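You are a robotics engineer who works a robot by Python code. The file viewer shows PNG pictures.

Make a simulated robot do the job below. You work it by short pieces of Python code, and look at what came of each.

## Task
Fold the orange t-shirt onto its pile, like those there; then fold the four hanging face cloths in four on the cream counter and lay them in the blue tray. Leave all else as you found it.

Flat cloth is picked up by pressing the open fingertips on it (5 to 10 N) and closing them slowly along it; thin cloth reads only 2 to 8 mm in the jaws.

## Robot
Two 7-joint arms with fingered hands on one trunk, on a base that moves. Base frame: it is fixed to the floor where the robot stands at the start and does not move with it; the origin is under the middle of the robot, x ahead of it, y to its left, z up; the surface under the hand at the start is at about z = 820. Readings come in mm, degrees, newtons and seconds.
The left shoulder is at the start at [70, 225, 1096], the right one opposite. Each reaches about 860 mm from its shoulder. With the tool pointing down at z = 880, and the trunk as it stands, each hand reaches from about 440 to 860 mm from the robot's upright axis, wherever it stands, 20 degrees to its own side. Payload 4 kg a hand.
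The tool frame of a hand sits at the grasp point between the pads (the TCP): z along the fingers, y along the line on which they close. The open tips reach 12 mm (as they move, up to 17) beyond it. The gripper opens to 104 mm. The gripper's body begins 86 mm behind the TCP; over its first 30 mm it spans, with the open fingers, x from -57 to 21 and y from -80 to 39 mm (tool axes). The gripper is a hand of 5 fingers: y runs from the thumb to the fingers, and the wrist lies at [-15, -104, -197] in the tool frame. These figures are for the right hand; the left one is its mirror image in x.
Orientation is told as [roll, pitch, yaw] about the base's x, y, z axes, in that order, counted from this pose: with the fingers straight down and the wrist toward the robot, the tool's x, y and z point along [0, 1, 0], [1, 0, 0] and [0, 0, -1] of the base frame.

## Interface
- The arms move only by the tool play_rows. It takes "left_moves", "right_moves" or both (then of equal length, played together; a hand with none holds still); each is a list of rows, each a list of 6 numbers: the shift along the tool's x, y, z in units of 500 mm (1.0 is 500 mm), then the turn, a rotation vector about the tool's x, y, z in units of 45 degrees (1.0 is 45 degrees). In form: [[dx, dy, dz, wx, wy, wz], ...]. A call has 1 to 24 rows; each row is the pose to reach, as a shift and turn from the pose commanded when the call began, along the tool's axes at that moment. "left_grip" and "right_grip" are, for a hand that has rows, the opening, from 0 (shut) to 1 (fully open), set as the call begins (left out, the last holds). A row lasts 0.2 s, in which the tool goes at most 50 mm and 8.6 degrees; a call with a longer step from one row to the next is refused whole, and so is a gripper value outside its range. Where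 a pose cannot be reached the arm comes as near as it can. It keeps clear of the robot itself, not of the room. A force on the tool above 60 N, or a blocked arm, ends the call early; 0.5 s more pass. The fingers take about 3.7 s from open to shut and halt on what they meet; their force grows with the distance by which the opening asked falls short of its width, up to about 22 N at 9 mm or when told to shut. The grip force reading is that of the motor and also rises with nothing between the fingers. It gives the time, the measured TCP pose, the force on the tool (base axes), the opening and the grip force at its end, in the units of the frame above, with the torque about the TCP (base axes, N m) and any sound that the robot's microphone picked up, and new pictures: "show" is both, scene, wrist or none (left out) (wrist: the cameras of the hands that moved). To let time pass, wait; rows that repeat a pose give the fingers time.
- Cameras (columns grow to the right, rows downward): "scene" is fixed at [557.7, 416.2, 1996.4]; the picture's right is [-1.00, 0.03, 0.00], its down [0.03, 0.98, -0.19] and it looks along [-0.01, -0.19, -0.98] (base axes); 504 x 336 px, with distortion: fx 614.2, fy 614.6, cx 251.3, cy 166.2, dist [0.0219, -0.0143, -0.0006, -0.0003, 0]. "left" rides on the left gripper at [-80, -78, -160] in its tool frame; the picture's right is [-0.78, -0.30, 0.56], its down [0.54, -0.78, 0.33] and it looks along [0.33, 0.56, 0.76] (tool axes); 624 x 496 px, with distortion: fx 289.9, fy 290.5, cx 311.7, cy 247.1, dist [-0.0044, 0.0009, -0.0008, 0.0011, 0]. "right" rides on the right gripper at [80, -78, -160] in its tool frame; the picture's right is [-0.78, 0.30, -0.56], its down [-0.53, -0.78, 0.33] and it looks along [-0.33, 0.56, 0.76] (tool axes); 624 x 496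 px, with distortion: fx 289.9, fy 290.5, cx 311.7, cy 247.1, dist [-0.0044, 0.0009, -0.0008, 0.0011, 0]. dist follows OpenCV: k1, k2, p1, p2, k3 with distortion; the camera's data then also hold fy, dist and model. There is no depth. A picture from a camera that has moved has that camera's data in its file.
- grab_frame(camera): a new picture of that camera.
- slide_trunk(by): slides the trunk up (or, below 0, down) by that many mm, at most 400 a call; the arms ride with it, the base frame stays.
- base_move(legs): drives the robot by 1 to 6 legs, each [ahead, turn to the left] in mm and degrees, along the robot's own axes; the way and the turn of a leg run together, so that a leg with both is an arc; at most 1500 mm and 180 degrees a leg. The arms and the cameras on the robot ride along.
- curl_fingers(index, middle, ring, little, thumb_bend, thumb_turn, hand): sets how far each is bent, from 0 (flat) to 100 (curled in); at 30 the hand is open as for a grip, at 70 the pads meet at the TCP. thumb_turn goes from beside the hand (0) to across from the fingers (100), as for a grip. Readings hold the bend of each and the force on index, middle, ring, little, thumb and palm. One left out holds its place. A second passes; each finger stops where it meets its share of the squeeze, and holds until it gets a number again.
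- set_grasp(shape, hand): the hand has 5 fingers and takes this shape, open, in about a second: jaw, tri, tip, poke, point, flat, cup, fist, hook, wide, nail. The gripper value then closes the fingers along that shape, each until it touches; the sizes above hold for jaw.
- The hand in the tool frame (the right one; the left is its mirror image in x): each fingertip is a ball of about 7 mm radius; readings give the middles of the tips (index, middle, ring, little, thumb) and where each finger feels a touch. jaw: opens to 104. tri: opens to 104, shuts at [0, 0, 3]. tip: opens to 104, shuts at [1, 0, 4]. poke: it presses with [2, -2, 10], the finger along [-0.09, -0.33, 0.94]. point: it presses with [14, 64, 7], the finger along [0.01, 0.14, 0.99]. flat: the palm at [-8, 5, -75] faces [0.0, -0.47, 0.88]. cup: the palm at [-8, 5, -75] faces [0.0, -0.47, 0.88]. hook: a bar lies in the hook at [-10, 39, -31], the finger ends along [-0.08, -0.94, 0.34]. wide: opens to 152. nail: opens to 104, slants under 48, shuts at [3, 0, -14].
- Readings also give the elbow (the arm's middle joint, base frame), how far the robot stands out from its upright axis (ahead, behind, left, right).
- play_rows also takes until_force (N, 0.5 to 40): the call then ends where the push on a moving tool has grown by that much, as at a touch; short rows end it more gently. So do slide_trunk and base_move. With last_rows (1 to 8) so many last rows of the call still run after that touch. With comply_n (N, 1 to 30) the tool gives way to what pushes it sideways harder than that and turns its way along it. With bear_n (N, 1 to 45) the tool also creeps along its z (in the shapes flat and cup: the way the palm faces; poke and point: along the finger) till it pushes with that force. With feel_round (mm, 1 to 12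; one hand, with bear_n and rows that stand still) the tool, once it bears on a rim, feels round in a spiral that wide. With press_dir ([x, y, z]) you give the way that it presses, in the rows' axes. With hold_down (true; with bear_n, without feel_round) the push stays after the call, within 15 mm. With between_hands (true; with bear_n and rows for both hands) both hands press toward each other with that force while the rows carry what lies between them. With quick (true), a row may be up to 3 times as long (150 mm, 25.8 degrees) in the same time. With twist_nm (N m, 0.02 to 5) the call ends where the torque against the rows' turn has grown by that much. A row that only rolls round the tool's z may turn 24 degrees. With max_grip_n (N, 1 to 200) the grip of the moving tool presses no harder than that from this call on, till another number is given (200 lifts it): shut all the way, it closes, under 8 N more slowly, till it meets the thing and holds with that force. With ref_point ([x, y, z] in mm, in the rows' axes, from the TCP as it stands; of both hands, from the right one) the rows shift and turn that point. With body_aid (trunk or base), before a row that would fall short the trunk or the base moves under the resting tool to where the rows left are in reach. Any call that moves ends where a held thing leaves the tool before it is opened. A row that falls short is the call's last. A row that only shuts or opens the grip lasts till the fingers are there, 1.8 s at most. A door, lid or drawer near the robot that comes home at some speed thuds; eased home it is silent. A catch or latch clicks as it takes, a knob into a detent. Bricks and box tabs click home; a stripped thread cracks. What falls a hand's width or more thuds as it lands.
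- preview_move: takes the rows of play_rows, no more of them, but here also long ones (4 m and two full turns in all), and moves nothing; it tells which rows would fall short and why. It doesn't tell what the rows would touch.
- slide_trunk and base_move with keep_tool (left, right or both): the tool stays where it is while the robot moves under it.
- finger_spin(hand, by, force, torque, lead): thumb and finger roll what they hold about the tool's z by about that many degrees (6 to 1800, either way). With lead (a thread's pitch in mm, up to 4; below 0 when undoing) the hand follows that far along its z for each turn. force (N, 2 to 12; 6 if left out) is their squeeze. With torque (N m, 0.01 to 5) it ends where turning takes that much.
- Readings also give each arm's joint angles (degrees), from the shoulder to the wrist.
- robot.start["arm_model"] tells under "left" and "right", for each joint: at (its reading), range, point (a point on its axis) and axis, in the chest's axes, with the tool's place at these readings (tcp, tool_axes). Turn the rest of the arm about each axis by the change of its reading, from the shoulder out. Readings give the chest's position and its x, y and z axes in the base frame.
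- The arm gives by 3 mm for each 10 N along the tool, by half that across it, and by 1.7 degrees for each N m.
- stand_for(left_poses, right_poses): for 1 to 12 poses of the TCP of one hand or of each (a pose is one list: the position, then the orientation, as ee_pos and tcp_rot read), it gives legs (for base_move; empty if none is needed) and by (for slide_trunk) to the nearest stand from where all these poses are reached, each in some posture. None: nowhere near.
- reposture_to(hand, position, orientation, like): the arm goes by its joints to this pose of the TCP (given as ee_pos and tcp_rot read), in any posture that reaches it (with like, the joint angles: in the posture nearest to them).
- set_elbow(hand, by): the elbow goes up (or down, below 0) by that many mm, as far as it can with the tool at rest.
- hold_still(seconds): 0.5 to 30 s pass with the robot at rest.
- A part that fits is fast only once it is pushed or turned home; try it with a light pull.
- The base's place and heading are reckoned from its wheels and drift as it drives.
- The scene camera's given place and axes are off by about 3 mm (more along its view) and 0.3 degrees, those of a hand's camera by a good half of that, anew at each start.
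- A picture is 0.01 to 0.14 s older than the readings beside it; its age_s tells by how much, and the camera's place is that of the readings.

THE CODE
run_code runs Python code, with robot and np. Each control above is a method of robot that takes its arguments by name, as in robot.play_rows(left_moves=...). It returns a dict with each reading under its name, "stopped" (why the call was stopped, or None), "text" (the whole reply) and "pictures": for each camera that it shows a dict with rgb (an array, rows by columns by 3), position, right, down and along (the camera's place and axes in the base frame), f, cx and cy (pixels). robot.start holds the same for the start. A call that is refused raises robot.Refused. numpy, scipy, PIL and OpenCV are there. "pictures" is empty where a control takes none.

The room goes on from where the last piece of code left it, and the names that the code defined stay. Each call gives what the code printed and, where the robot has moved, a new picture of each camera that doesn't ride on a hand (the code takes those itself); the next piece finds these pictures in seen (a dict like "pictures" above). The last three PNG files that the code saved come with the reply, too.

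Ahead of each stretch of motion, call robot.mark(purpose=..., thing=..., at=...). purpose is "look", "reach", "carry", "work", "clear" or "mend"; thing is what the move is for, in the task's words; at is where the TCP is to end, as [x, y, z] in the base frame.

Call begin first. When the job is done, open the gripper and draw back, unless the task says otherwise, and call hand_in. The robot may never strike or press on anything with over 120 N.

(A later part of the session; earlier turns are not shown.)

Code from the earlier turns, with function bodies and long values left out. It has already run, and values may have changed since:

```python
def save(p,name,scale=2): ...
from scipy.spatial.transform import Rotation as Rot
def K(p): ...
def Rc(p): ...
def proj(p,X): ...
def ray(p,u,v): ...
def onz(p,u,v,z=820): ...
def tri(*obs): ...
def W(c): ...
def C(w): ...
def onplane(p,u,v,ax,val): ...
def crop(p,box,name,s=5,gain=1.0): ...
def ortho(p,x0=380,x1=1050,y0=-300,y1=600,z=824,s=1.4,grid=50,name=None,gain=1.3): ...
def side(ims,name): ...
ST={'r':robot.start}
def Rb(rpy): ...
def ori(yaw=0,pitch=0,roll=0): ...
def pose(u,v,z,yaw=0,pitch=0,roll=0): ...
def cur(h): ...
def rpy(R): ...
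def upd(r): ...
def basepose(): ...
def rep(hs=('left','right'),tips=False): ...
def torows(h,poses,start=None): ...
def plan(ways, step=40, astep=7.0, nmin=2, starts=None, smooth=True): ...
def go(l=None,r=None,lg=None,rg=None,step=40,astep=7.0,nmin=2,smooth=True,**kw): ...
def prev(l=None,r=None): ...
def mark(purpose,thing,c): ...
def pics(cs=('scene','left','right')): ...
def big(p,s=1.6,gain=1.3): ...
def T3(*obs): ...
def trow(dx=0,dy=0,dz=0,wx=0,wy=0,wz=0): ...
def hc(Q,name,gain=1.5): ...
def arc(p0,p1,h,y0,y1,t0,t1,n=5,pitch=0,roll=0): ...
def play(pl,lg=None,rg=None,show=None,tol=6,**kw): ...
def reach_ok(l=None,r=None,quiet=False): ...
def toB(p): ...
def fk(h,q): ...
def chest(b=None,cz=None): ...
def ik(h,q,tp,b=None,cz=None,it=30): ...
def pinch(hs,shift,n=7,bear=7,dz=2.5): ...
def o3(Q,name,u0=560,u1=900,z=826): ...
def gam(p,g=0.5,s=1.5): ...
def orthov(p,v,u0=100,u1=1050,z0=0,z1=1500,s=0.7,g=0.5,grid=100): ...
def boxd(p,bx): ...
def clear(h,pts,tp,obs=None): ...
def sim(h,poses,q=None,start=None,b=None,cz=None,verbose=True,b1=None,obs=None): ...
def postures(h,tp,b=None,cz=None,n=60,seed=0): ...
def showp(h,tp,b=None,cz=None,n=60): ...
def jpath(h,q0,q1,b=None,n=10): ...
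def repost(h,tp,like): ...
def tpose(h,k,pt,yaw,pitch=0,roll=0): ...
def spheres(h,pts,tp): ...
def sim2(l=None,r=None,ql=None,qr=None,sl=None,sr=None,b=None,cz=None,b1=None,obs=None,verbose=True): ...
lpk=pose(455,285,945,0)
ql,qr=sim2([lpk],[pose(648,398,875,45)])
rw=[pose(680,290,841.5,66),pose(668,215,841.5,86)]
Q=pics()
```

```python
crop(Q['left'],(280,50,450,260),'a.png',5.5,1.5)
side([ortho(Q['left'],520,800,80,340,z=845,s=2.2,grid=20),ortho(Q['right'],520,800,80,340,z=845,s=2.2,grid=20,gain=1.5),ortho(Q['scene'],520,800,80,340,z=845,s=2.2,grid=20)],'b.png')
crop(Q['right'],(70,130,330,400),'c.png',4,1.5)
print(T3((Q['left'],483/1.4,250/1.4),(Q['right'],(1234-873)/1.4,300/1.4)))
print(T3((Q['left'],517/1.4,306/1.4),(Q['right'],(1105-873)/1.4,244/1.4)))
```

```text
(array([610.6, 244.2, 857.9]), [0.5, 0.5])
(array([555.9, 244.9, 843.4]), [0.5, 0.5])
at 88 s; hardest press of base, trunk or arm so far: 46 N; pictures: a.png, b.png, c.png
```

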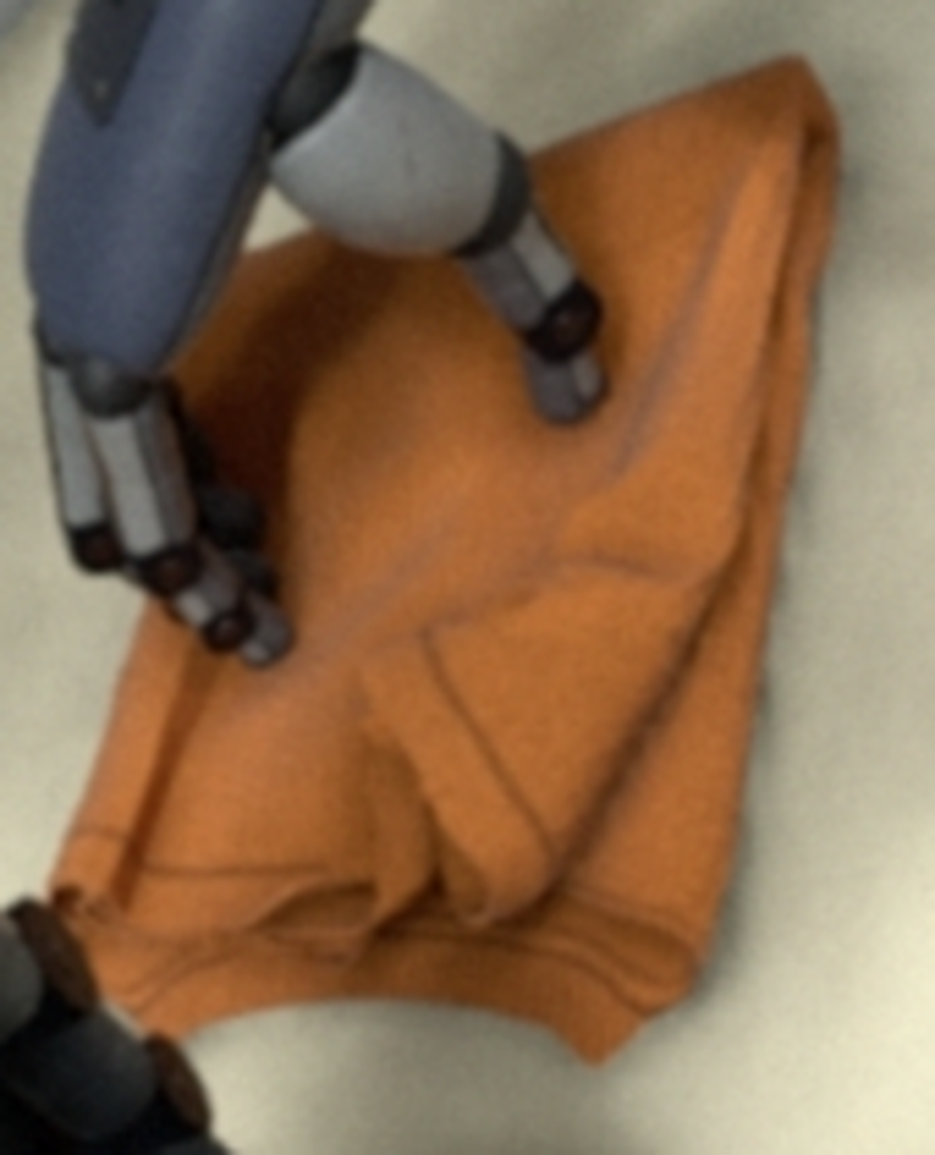

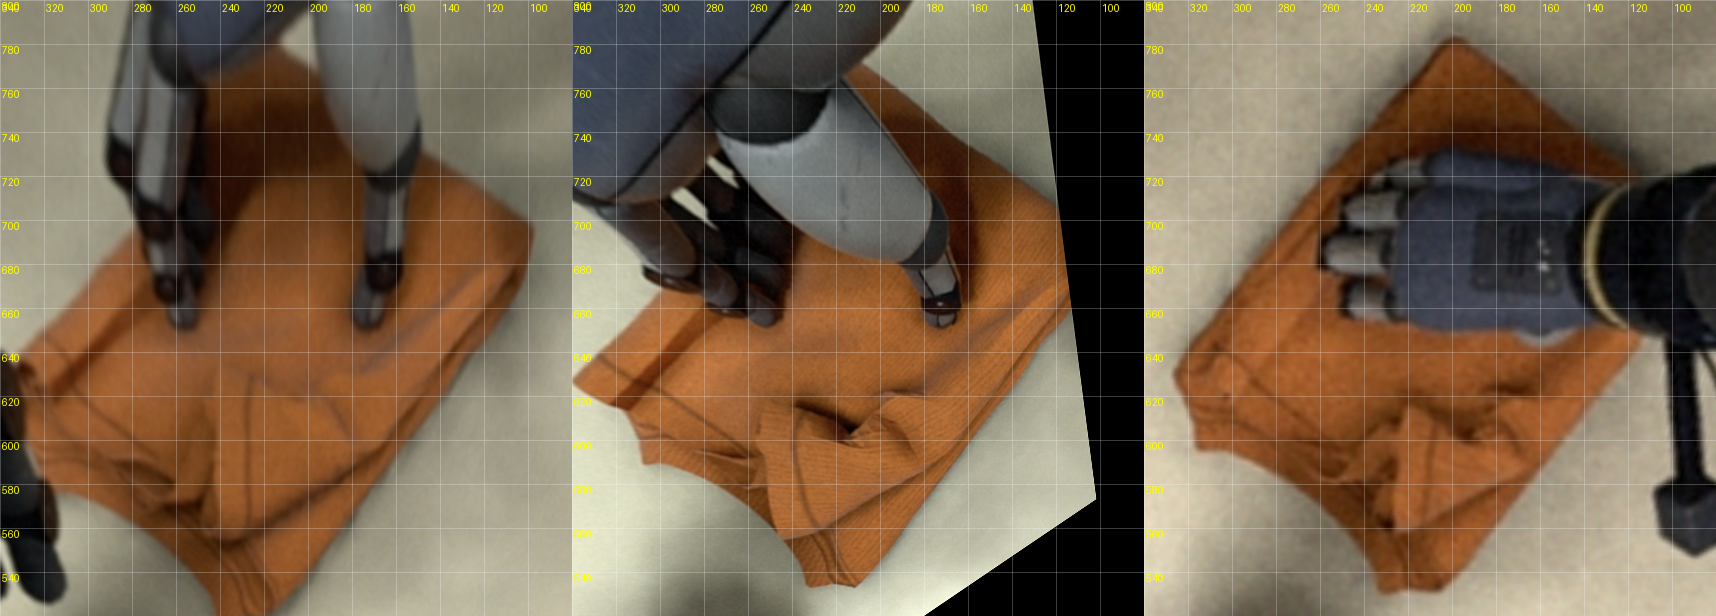

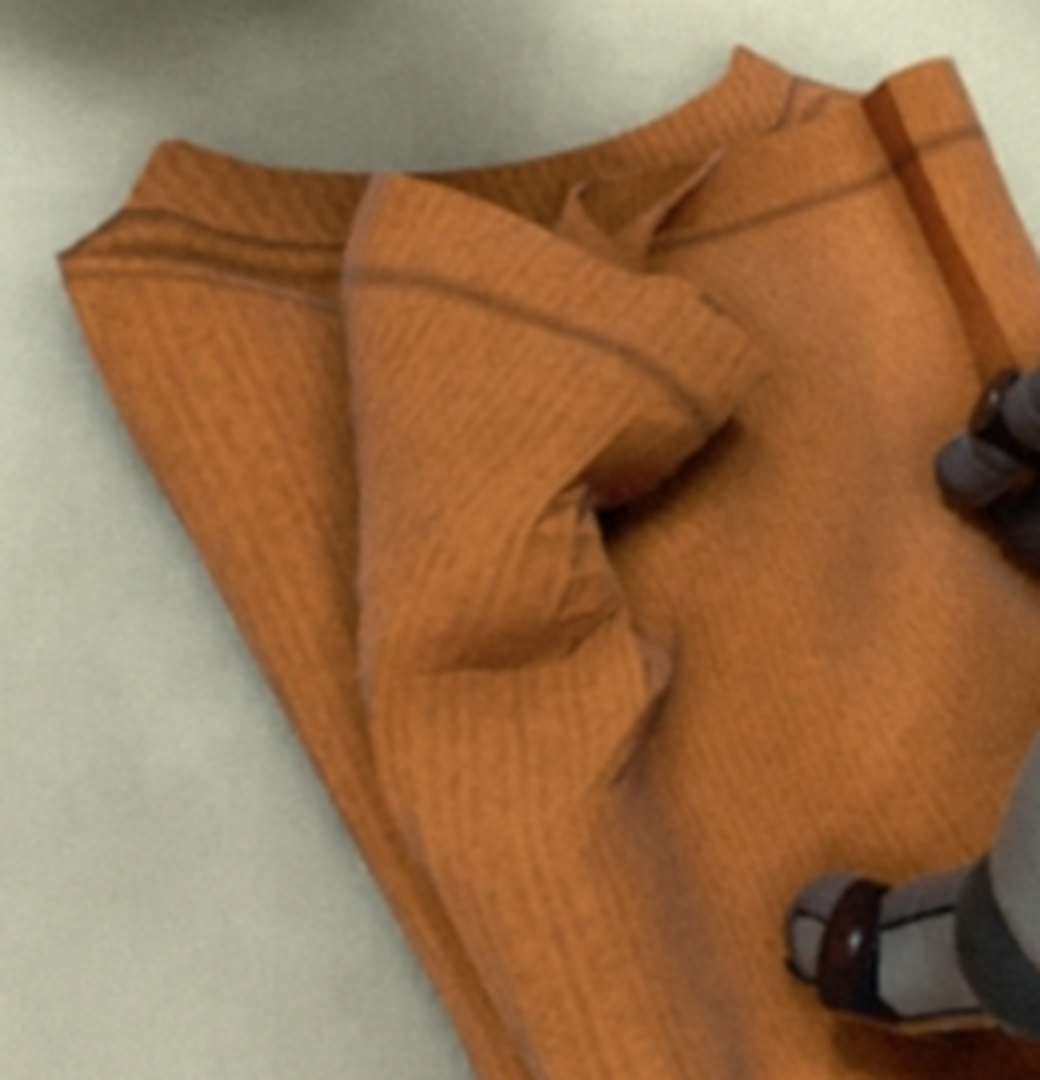

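```python
def fpose(h,loc,pt,yaw,pitch=0,roll=0):
    R=ori(yaw,pitch,roll);return (np.array(pt,float)-R@np.array(loc,float),R)
MID=(11,45,4)
l1=fpose('left',MID,(627,234,885),6);l2=fpose('left',MID,(629,234,845),6)
l3=[fpose('left',MID,(585,220,844),6),fpose('left',MID,(535,203,843),6),fpose('left',MID,(522,200,870),6)]
sim2([l1,l2]+l3,None)
print(reach_ok(l=[l1,l2]+l3))
```

```text
gap 18
    l [583. 218. 889.] err 0 q [61, 20, -58, 113, 39, -96, 50] elb [297. 432. 946.] {}
    r [667. 216. 842.] err 0 q [83, 33, -89, 90, 85, -50, -2] elb [ 628. -195. 1058.] {}
gap 13
    l [585. 218. 849.] err 0 q [57, 21, -61, 112, 35, -91, 50] elb [283. 431. 928.] {}
    r [667. 216. 842.] err 0 q [83, 33, -89, 90, 85, -50, -2] elb [ 628. -195. 1058.] {}
gap 27
    l [541. 204. 848.] err 0 q [54, 24, -62, 122, 34, -96, 54] elb [268. 437. 919.] {}
    r [667. 216. 842.] err 0 q [83, 33, -89, 90, 85, -50, -2] elb [ 628. -195. 1058.] {}
gap 57
    l [491. 187. 847.] err 0 q [52, 25, -64, 132, 32, -102, 59] elb [255. 439. 909.] {}
    r [667. 216. 842.] err 0 q [83, 33, -89, 90, 85, -50, -2] elb [ 628. -195. 1058.] {}
gap 62
    l [478. 184. 874.] err 0 q [54, 24, -61, 135, 35, -107, 61] elb [267. 437. 918.] {}
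    r [667. 216. 842.] err 0 q [83, 33, -89, 90, 85, -50, -2] elb [ 628. -195. 1058.] {}
True
at 88 s; hardest press of base, trunk or arm so far: 46 N; pictures: scene
```

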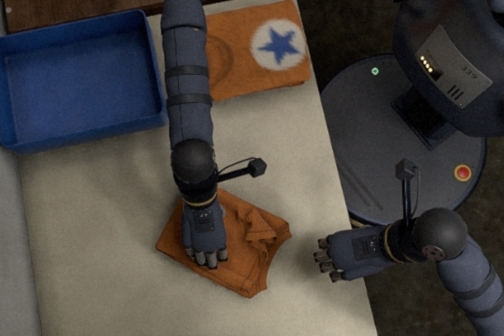

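```python
MID=(11,41,4)
l1=fpose('left',MID,(625,234,878),6)
mark('mend','orange t-shirt',l1)
go([l1],[pose(667,216,840.7,86)],lg=0.75,nmin=8,step=30)
rep(tips=True);Q=pics();side([big(Q['left'],1.4),big(Q['right'],1.4,1.4)],'a.png')
```

```text
t 90.4 stopped: None base [134.  -15.4  27.3] chest z 1091.8
  left [585.4 218.9 881.7] rpy [ 0.3 -0.4  6.3] F [-5.   2.3  1.5] w 77.2 ff [0.0, 0.0, 0.0, 0.0, 0.1, 0.1] elb [293.6 429.4 942. ] q [60, 20, -59, 112, 37, -95, 49]
    tips [[631.9, 217.5, 878.3], [628.2, 234.4, 877.7], [628.6, 250.6, 881.0], [628.1, 265.9, 896.0], [538.8, 213.9, 878.5]]
  right [667.6 215.5 841.3] rpy [ 0.3  0.2 85.7] F [4.9 1.1 4.5] w 69.4 ff [0.0, 0.0, 0.1, 0.0, 0.0, 0.1] elb [ 626.2 -195.1 1057. ] q [83, 33, -89, 90, 86, -50, -2]
    tips [[665.2, 258.3, 836.5], [681.8, 255.6, 837.0], [697.5, 249.6, 840.1], [712.4, 251.2, 852.8], [663.9, 174.4, 838.4]]
at 90 s; hardest press of base, trunk or arm so far: 46 N; pictures: scene, a.png
```

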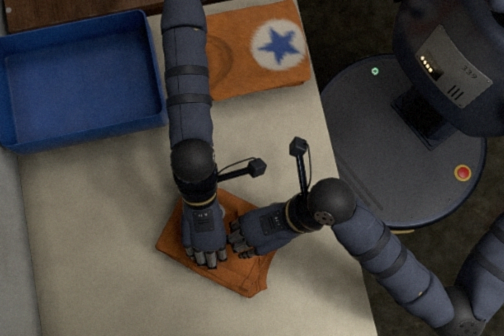

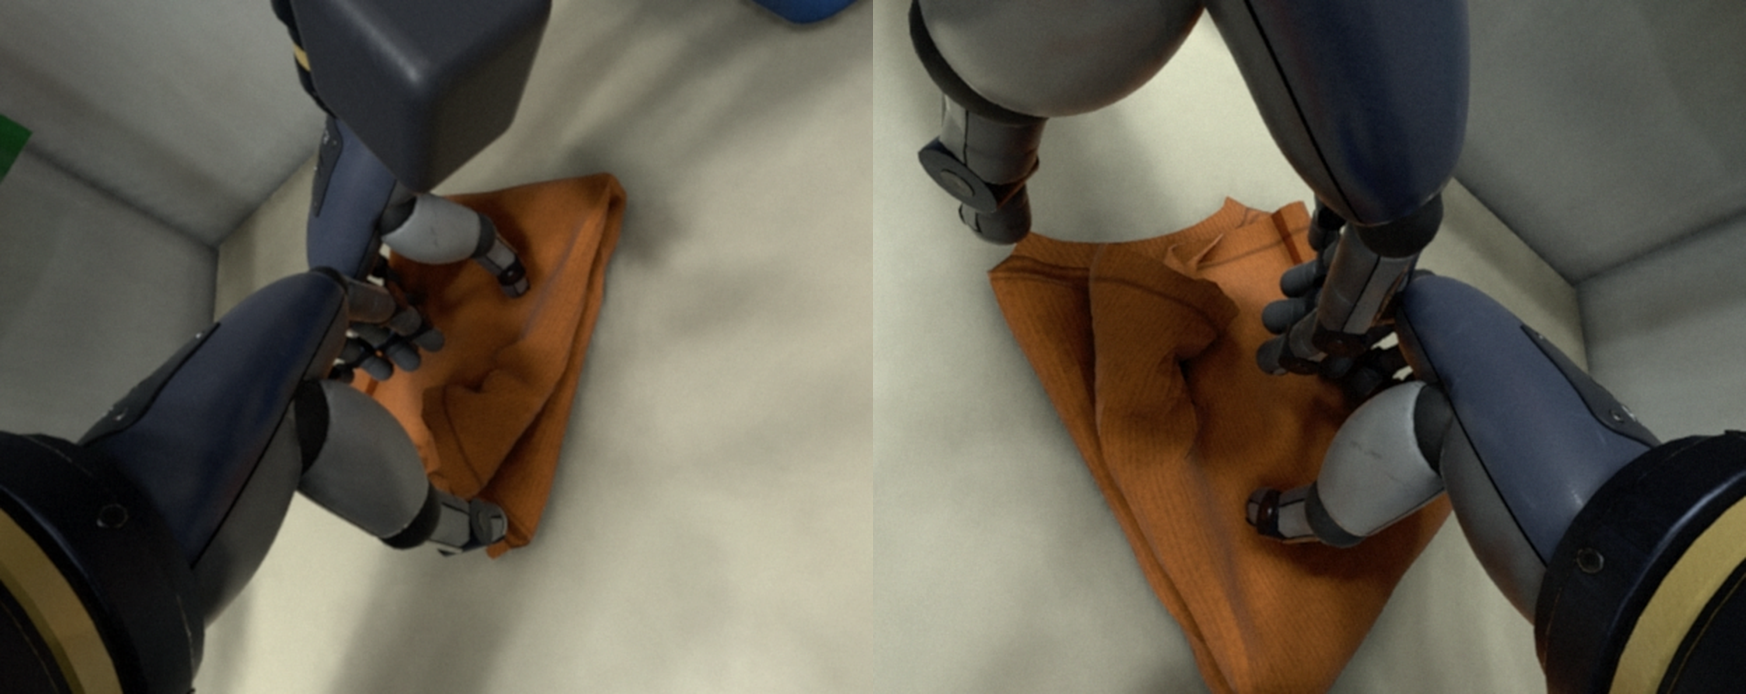

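```python
lw=[pose(581,217,848,6),pose(540,204,846,6)]
mark('mend','orange t-shirt',[485,186,846])
go(l=lw,step=14)
rep();Q=pics();side([big(Q['left'],1.4),big(Q['right'],1.4,1.6)],'a.png')
```

```text
t 92.3 stopped: None base [134.  -15.4  27.3] chest z 1093.5
  left [539.9 204.5 846.9] rpy [0.  0.3 5.8] F [4.8 0.9 0.1] w 80.9 ff [0.0, 0.0, 0.0, 0.0, 0.0, 0.1] elb [265.2 435.6 918. ] q [54, 23, -62, 121, 34, -96, 54]
  right [666.2 216.  841.5] rpy [ 0.   0.  85.9] F [-1.3 -0.4  3.3] w 68.3 ff [0.0, 0.0, 0.1, 0.1, 0.0, 0.0] elb [ 626.2 -195.1 1058. ] q [83, 33, -89, 90, 85, -50, -2]
at 93 s; hardest press of base, trunk or arm so far: 46 N; pictures: scene, a.png
```

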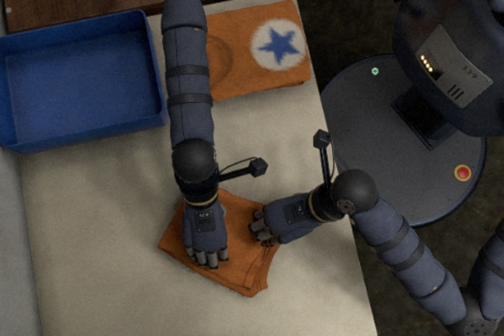

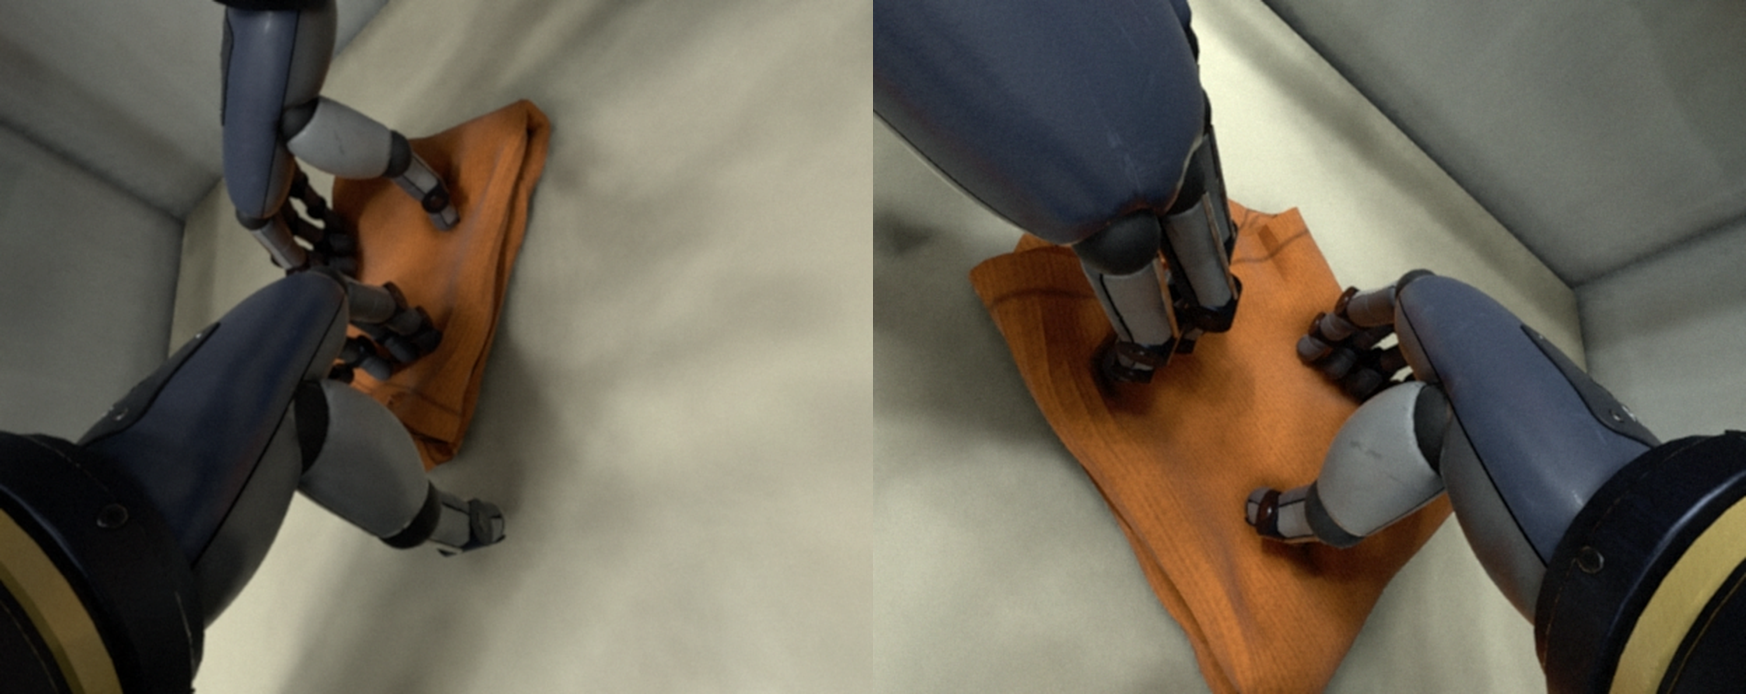

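```python
mark('clear','orange t-shirt',[480,290,930])
go(l=[pose(530,202,880,6),pose(480,295,935,-5)],lg=0.36,step=35)
rw=[pose(581,135,841.3,123)]
sim2(None,rw)
mark('carry','orange t-shirt',rw[-1])
if reach_ok(r=rw): go(r=rw,step=22,astep=6)
rep();Q=pics();side([big(Q['left'],1.4),big(Q['right'],1.4,1.4)],'a.png')
side([ortho(Q['left'],420,740,0,280,z=836,s=2.1,grid=20),ortho(Q['right'],420,740,0,280,z=836,s=2.1,grid=20,gain=1.5),ortho(Q['scene'],420,740,0,280,z=836,s=2.1,grid=20)],'b.png')
```

```text
gap 117
    l [479. 295. 935.] err 0 q [56, 42, -43, 131, 60, -94, 36] elb [191. 505. 965.] {}
    r [581. 135. 841.] err 0 q [79, 43, -85, 103, 105, -60, -42] elb [ 619. -253. 1046.] {}
t 96.9 stopped: None base [134.  -15.4  27.3] chest z 1092.3
  left [479.8 294.5 935. ] rpy [ 0.  -0.1 -4.9] F [ 1.3  1.4 -0.4] w 36.0 ff [0.0, 0.0, 0.1, 0.0, 0.1, 0.0] elb [192.2 503.8 964. ] q [57, 42, -43, 130, 60, -94, 36]
  right [581.8 134.7 841.5] rpy [ -0.2  -0.2 123. ] F [2.4 3.6 2.9] w 68.0 ff [0.1, 0.1, 0.1, 0.0, 0.0, 0.1] elb [ 616.5 -254.3 1044. ] q [79, 43, -85, 103, 105, -60, -42]
at 98 s; hardest press of base, trunk or arm so far: 46 N; pictures: scene, a.png, b.png
```

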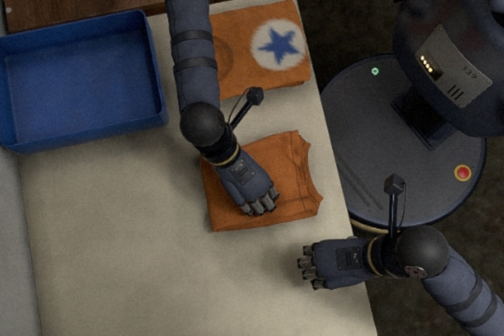

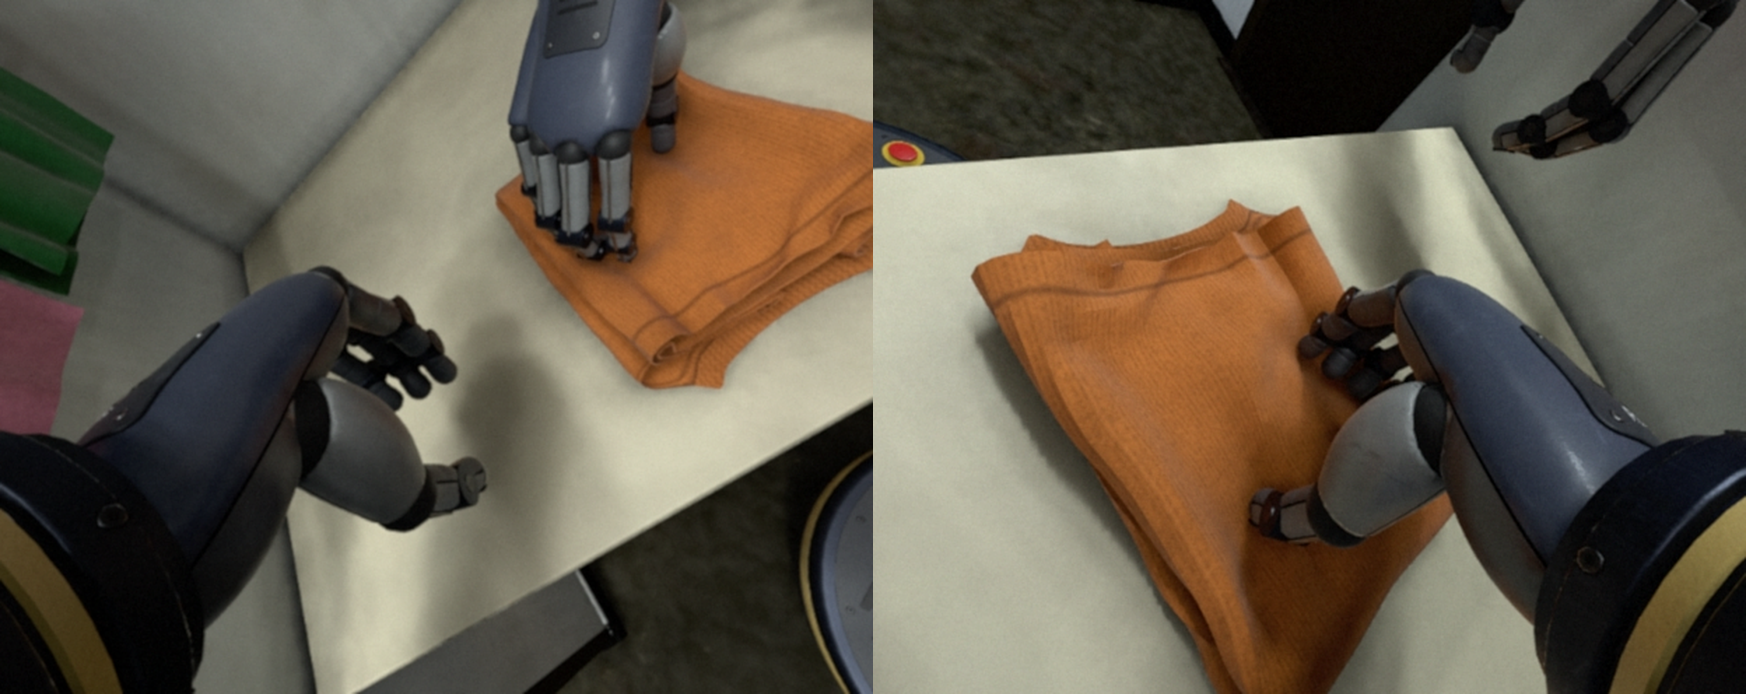

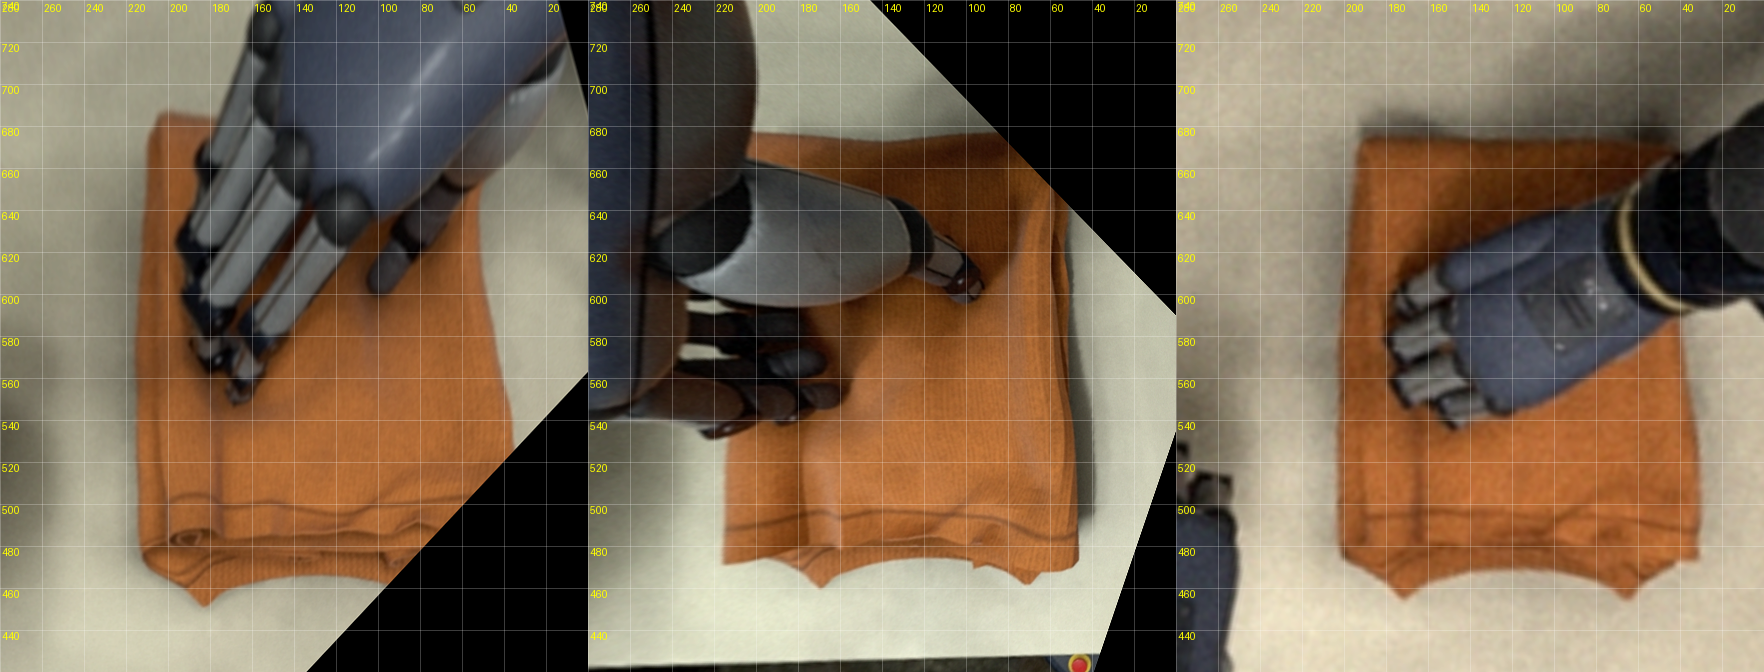

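```python
def pair(u,v,z,pitch=0,half=53,yw=20,rl=10,yaw=0):
    Rz=Rot.from_euler('z',yaw,degrees=True).as_matrix();Ry=Rot.from_euler('y',pitch,degrees=True).as_matrix();c=np.array([u,v,z],float)
    return (c+Rz@np.array([0,half,0]),Rz@Ry@ori(-yw,0,-rl)),(c+Rz@np.array([0,-half,0]),Rz@Ry@ori(yw,0,rl))
def unz(ps): return [p[0] for p in ps],[p[1] for p in ps]
g=pair(663,132,838,pitch=5)
for h,tp in zip(('left','right'),g):
    tips=np.array(ST['r']['left_fingertips'])*([1,1,1] if h=='left' else [-1,1,1]);print(h,np.round(tp[0]+tips@tp[1].T,1).tolist())
a=pair(663,132,872,pitch=5)
lw=[cur('left'),pose(560,270,920,-12),a[0],g[0]];rw=[pose(582,134,880,120),pose(640,85,890,60),a[1],g[1]]
ql,qr=sim2(lw,rw)
up=pair(640,125,1075,pitch=-10)
ql,qr=sim2([up[0]],[up[1]],ql,qr,g[0],g[1])
b2=np.array([-15,-46,-3.])
def ride(tp,b0,b1):
    Rz=Rot.from_euler('z',b1[2]-b0[2],degrees=True).as_matrix();return (Rz@(tp[0]-[b0[0],b0[1],0])+[b1[0],b1[1],0],Rz@tp[1])
sl,sr=ride(up[0],basepose(),b2),ride(up[1],basepose(),b2);print(sl[0],sr[0])
l,r_=unz([pair(650,-130,1075,-10),pair(530,-130,1000,-25),pair(450,-130,880,-40),pair(400,-130,890,-40)])
sim2(l,r_,ql,qr,sl,sr,b=b2);
```

```text
left [[684.8, 170.7, 833.3], [690.5, 185.6, 829.4], [696.2, 200.9, 829.1], [705.2, 217.0, 837.8], [637.4, 193.6, 837.3]]
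right [[684.8, 93.3, 833.3], [690.5, 78.4, 829.4], [696.2, 63.1, 829.1], [705.2, 47.0, 837.8], [637.4, 70.4, 837.3]]
gap 113
    l [480. 294. 935.] err 0 q [57, 42, -43, 131, 60, -94, 36] elb [193. 504. 965.] {}
    r [582. 134. 880.] err 0 q [83, 44, -83, 106, 106, -62, -36] elb [ 620. -258. 1063.] {}
gap 114
    l [560. 270. 920.] err 0 q [60, 31, -49, 115, 56, -89, 26] elb [252. 474. 959.] {'cloths': 34}
    r [640.  85. 890.] err 0 q [88, 56, -89, 122, 66, -60, 39] elb [ 599. -324. 1086.] {}
gap 16
    l [663. 185. 872.] err 0 q [63, 10, -53, 82, 61, -80, 14] elb [338. 391. 955.] {'cloths': 24}
    r [663.  79. 872.] err 0 q [84, 54, -87, 121, 56, -73, 83] elb [ 603. -313. 1071.] {}
gap 16
    l [663. 185. 838.] err 0 q [60, 11, -55, 82, 60, -77, 12] elb [330. 389. 939.] {}
    r [663.  79. 838.] err 0 q [80, 54, -89, 120, 51, -70, 85] elb [ 602. -313. 1057.] {}
gap 16
    l [ 640.  178. 1075.] err 0 q [78, 11, -44, 95, 65, -89, 22] elb [ 355.  410. 1038.] {'cloths': 14}
    r [ 640.   72. 1075.] err 0 q [107, 50, -76, 126, 69, -94, 82] elb [ 602. -298. 1162.] {}
[ 519.5 -134.3 1075. ] [ 466.  -225.8 1075. ]
gap 12
    l [ 650.  -77. 1075.] err 0 q [83, 12, -47, 78, 48, -86, 34] elb [ 394.  210. 1065.] {}
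    r [ 650. -183. 1075.] err 0 q [98, 33, -75, 79, 80, -66, 27] elb [ 317. -454. 1139.] {}
gap 16
    l [ 530.  -77. 1000.] err 0 q [66, 22, -55, 120, 28, -89, 53] elb [362. 270. 979.] {}
    r [ 530. -183. 1000.] err 0 q [88, 54, -78, 124, 48, -58, 56] elb [ 240. -540. 1089.] {}
gap 16
    l [450. -77. 880.] err 0 q [47, 28, -77, 134, -16, -84, 65] elb [295. 302. 890.] {}
    r [ 450. -183.  880.] err 0 q [58, 61, -86, 141, -12, -57, 78] elb [ 178. -562. 1000.] {}
gap 16
    l [400. -77. 890.] err 0 q [45, 25, -81, 141, -21, -94, 63] elb [290. 286. 876.] {}
    r [ 400. -183.  890.] err 44 q [106, 49, -145, 141, -28, -66, 117] elb [ 253. -526. 1137.] {}
at 98 s; hardest press of base, trunk or arm so far: 46 N; pictures: none, as the robot has not moved
```

```python
a=pair(663,132,866,pitch=5,yw=22,rl=9)
lw=[cur('left'),pose(560,270,920,-12),a[0]];rw=[pose(582,134,880,120),pose(640,85,890,60),a[1]]
mark('reach','orange t-shirt',a[1])
if reach_ok(lw,rw): go(lw,rw,lg=0.34,rg=0.34)
rep(tips=True);Q=pics();side([big(Q['left'],1.4),big(Q['right'],1.4,1.4)],'a.png')
side([ortho(Q['left'],500,740,0,280,z=834,s=2.1,grid=20),ortho(Q['right'],500,740,0,280,z=834,s=2.1,grid=20,gain=1.5),ortho(Q['scene'],500,740,0,280,z=834,s=2.1,grid=20)],'b.png')
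```

```text
STOP stopped in row 3 (right hand): the held thing left the tool; the commanded pose is now the measured one
t 98.8 stopped: stopped in row 3 (right hand): the held thing left the tool; the commanded pose is now the measured one base [134.  -15.4  27.3] chest z 1094.2
  left [483.1 293.7 934.1] rpy [ 0.  -0.1 -6. ] F [ 2.8  0.6 -1. ] w 34.3 ff [0.0, 0.1, 0.1, 0.0, 0.0, 0.0] elb [192.  502.8 965. ] q [56, 41, -43, 130, 60, -93, 35]
    tips [[507.4, 286.2, 929.7], [509.3, 302.1, 930.5], [512.0, 317.7, 932.6], [515.7, 333.6, 946.2], [456.9, 296.7, 930.4]]
  right [585.4 130.  882. ] rpy [  0.4   0.3 111.5] F [ 1.1 -0.2  0.9] w 34.7 ff [0.0, 0.0, 0.1, 0.0, 0.1, 0.0] elb [ 615.7 -269.4 1071. ] q [84, 46, -85, 108, 102, -58, -26]
    tips [[570.9, 150.3, 878.4], [586.2, 158.1, 877.8], [600.2, 165.6, 882.5], [613.6, 174.2, 893.9], [593.1, 110.1, 880.5]]
at 99 s; hardest press of base, trunk or arm so far: 46 N; pictures: scene, a.png, b.png
```

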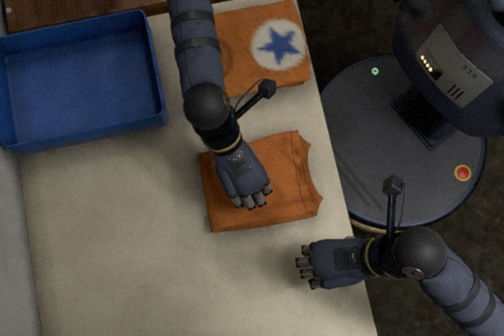

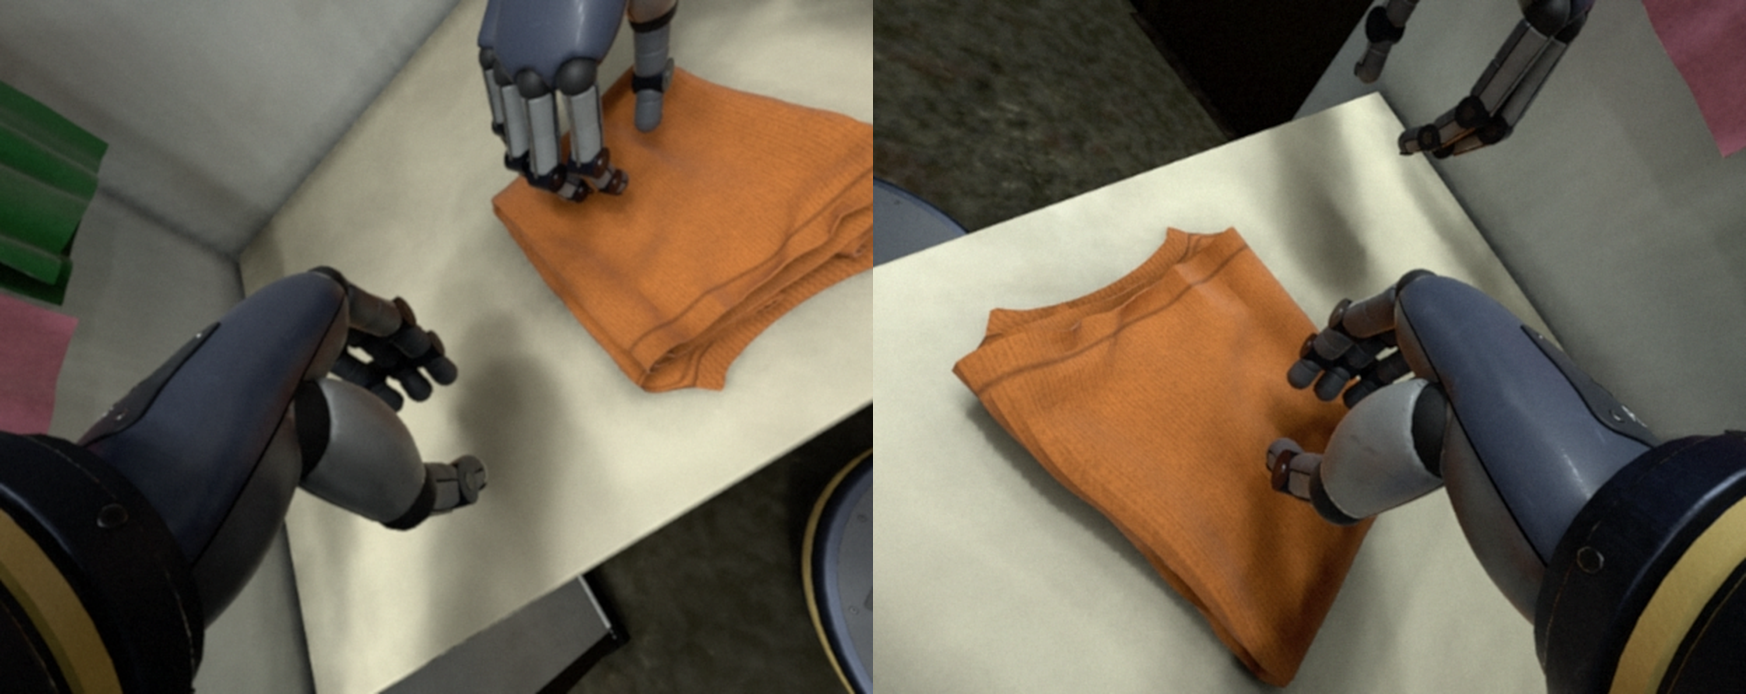

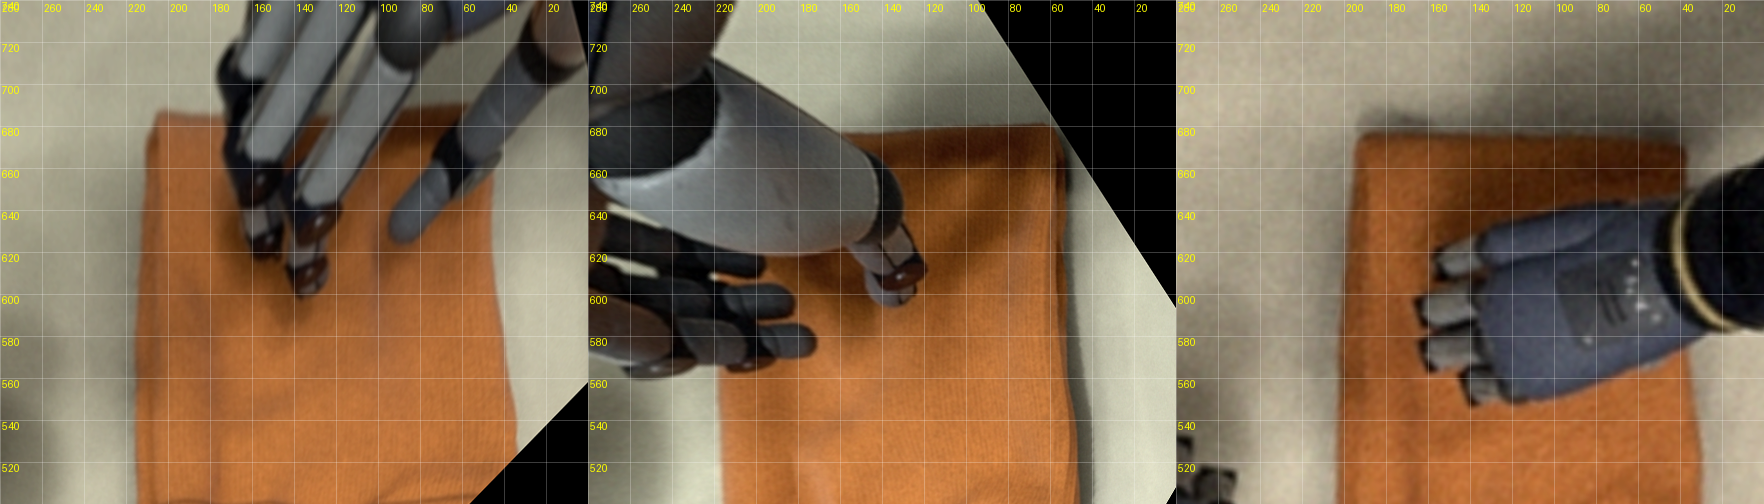

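```python
lw=[pose(560,270,920,-12),a[0]];rw=[pose(640,85,890,60),a[1]]
if reach_ok(lw,rw): go(lw,rw,lg=0.34,rg=0.34)
rep(tips=True);Q=pics();side([big(Q['left'],1.4),big(Q['right'],1.4,1.4)],'a.png')
side([ortho(Q['left'],500,740,0,280,z=834,s=2.1,grid=20),ortho(Q['right'],500,740,0,280,z=834,s=2.1,grid=20,gain=1.5),ortho(Q['scene'],500,740,0,280,z=834,s=2.1,grid=20)],'b.png')
```

```text
t 102.5 stopped: None base [134.  -15.4  27.3] chest z 1090.6
  left [662.7 185.4 866.5] rpy [-10.7   4.6 -22.2] F [-0.9  1.3 -0.3] w 34.3 ff [0.0, 0.0, 0.0, 0.0, 0.0, 0.1] elb [336.8 388.  954. ] q [63, 10, -54, 81, 62, -80, 10]
    tips [[683.4, 170.9, 861.1], [689.4, 185.5, 858.9], [696.3, 199.9, 858.0], [706.0, 215.9, 868.1], [637.9, 195.1, 864.9]]
  right [662.9  79.7 866.5] rpy [10.9  4.5 21.9] F [ 0.7  0.4 -1.5] w 35.0 ff [0.0, 0.0, 0.0, 0.0, 0.1, 0.0] elb [ 600.8 -312.5 1071. ] q [85, 54, -88, 120, 56, -71, 81]
    tips [[683.1, 95.2, 861.9], [688.4, 79.3, 859.4], [697.7, 64.4, 858.8], [705.2, 49.2, 867.7], [638.8, 70.2, 865.3]]
at 102 s; hardest press of base, trunk or arm so far: 46 N; pictures: scene, a.png, b.png
```

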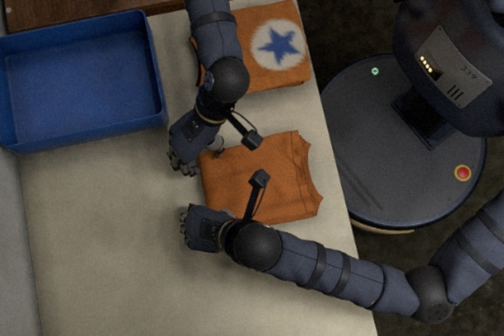

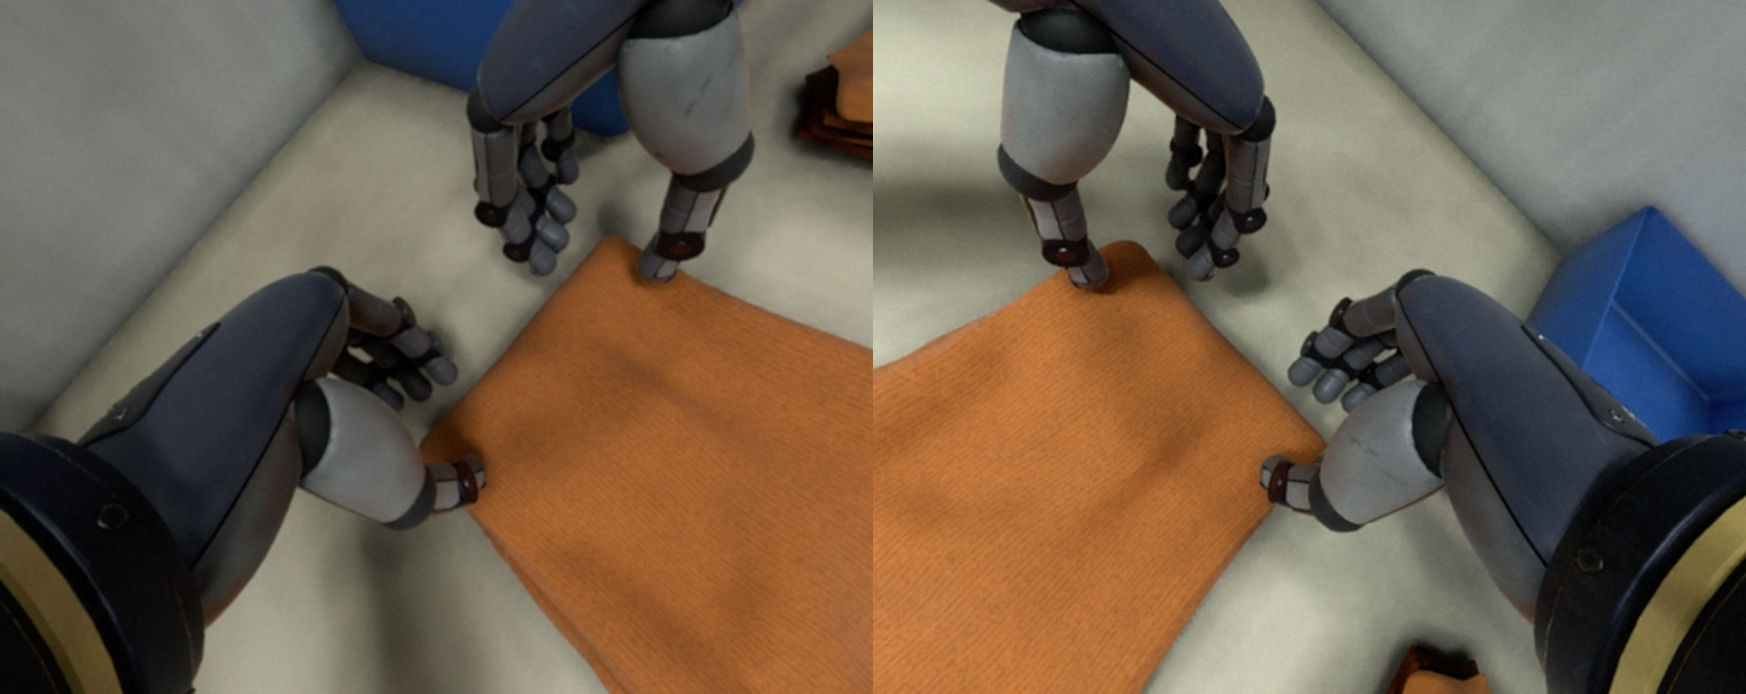

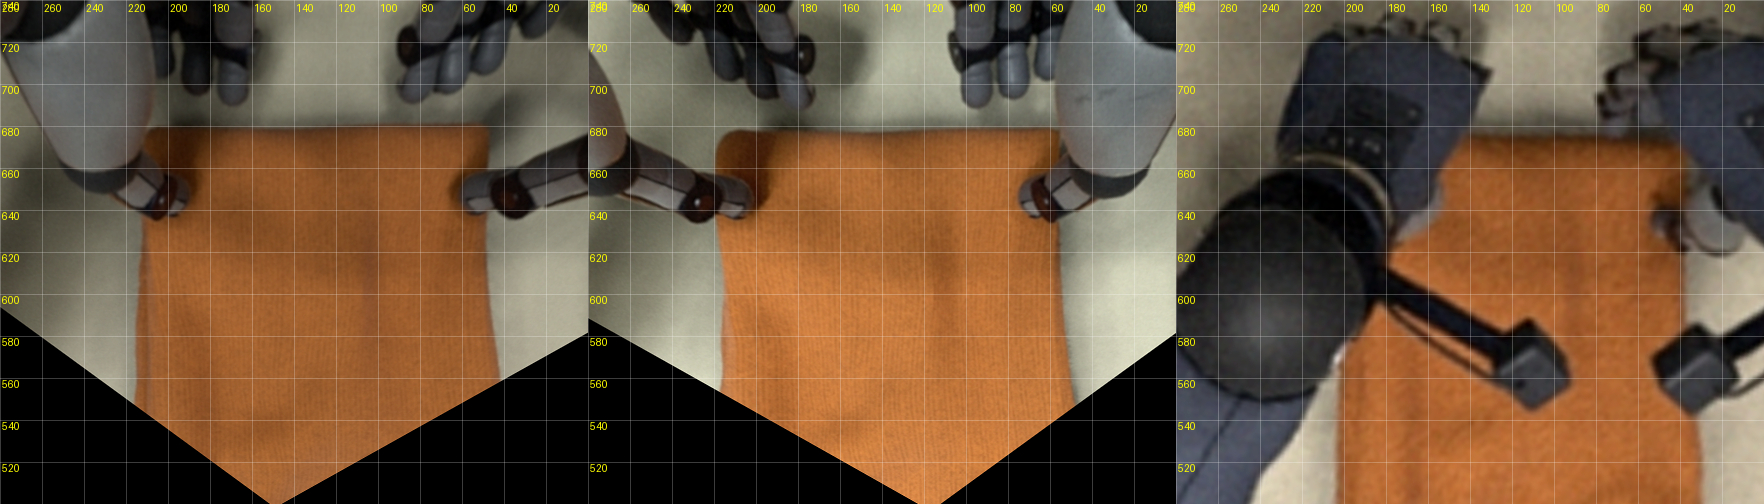

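```python
g=pair(666,134,839.5,pitch=4,yw=22,rl=9,half=52)
mark('reach','orange t-shirt',g[1])
go(g[0],g[1],nmin=3,step=20)
pinch(('left','right'),-12,n=7,bear=8)
rep(tips=True);Q=pics();side([big(Q['left'],1.4),big(Q['right'],1.4,1.4)],'a.png')
```

```text
pressed {'left': np.float64(9.6), 'right': np.float64(6.8)} {'left': array([664.9, 185.1, 835.9]), 'right': array([664.5,  82. , 835.3])}
t 107.3 stopped: None base [133.9 -15.4  27.3] chest z 1090.6
  left [653.7 187.6 836.6] rpy [-10.6   3.4 -21.7] F [ 2.  -2.   7.6] w 0.0 ff [0.1, 0.0, 0.0, 0.0, 0.1, 0.0] elb [320.4 393.  933. ] q [59, 12, -54, 84, 59, -76, 10]
    tips [[656.5, 180.2, 832.3], [660.7, 195.4, 829.4], [663.5, 212.8, 830.2], [672.6, 228.4, 841.4], [641.3, 191.4, 835.5]]
  right [651.5  79.3 836.2] rpy [10.7  3.7 22.3] F [0.2 3.8 7.2] w 0.0 ff [0.0, 0.0, 0.1, 0.0, 0.0, 0.1] elb [ 599.8 -312.3 1055. ] q [80, 54, -90, 122, 50, -70, 84]
    tips [[659.3, 83.2, 831.5], [660.1, 70.7, 828.6], [662.2, 54.9, 831.2], [669.5, 39.7, 839.8], [641.1, 74.8, 834.2]]
at 107 s; hardest press of base, trunk or arm so far: 46 N; pictures: scene, a.png
```

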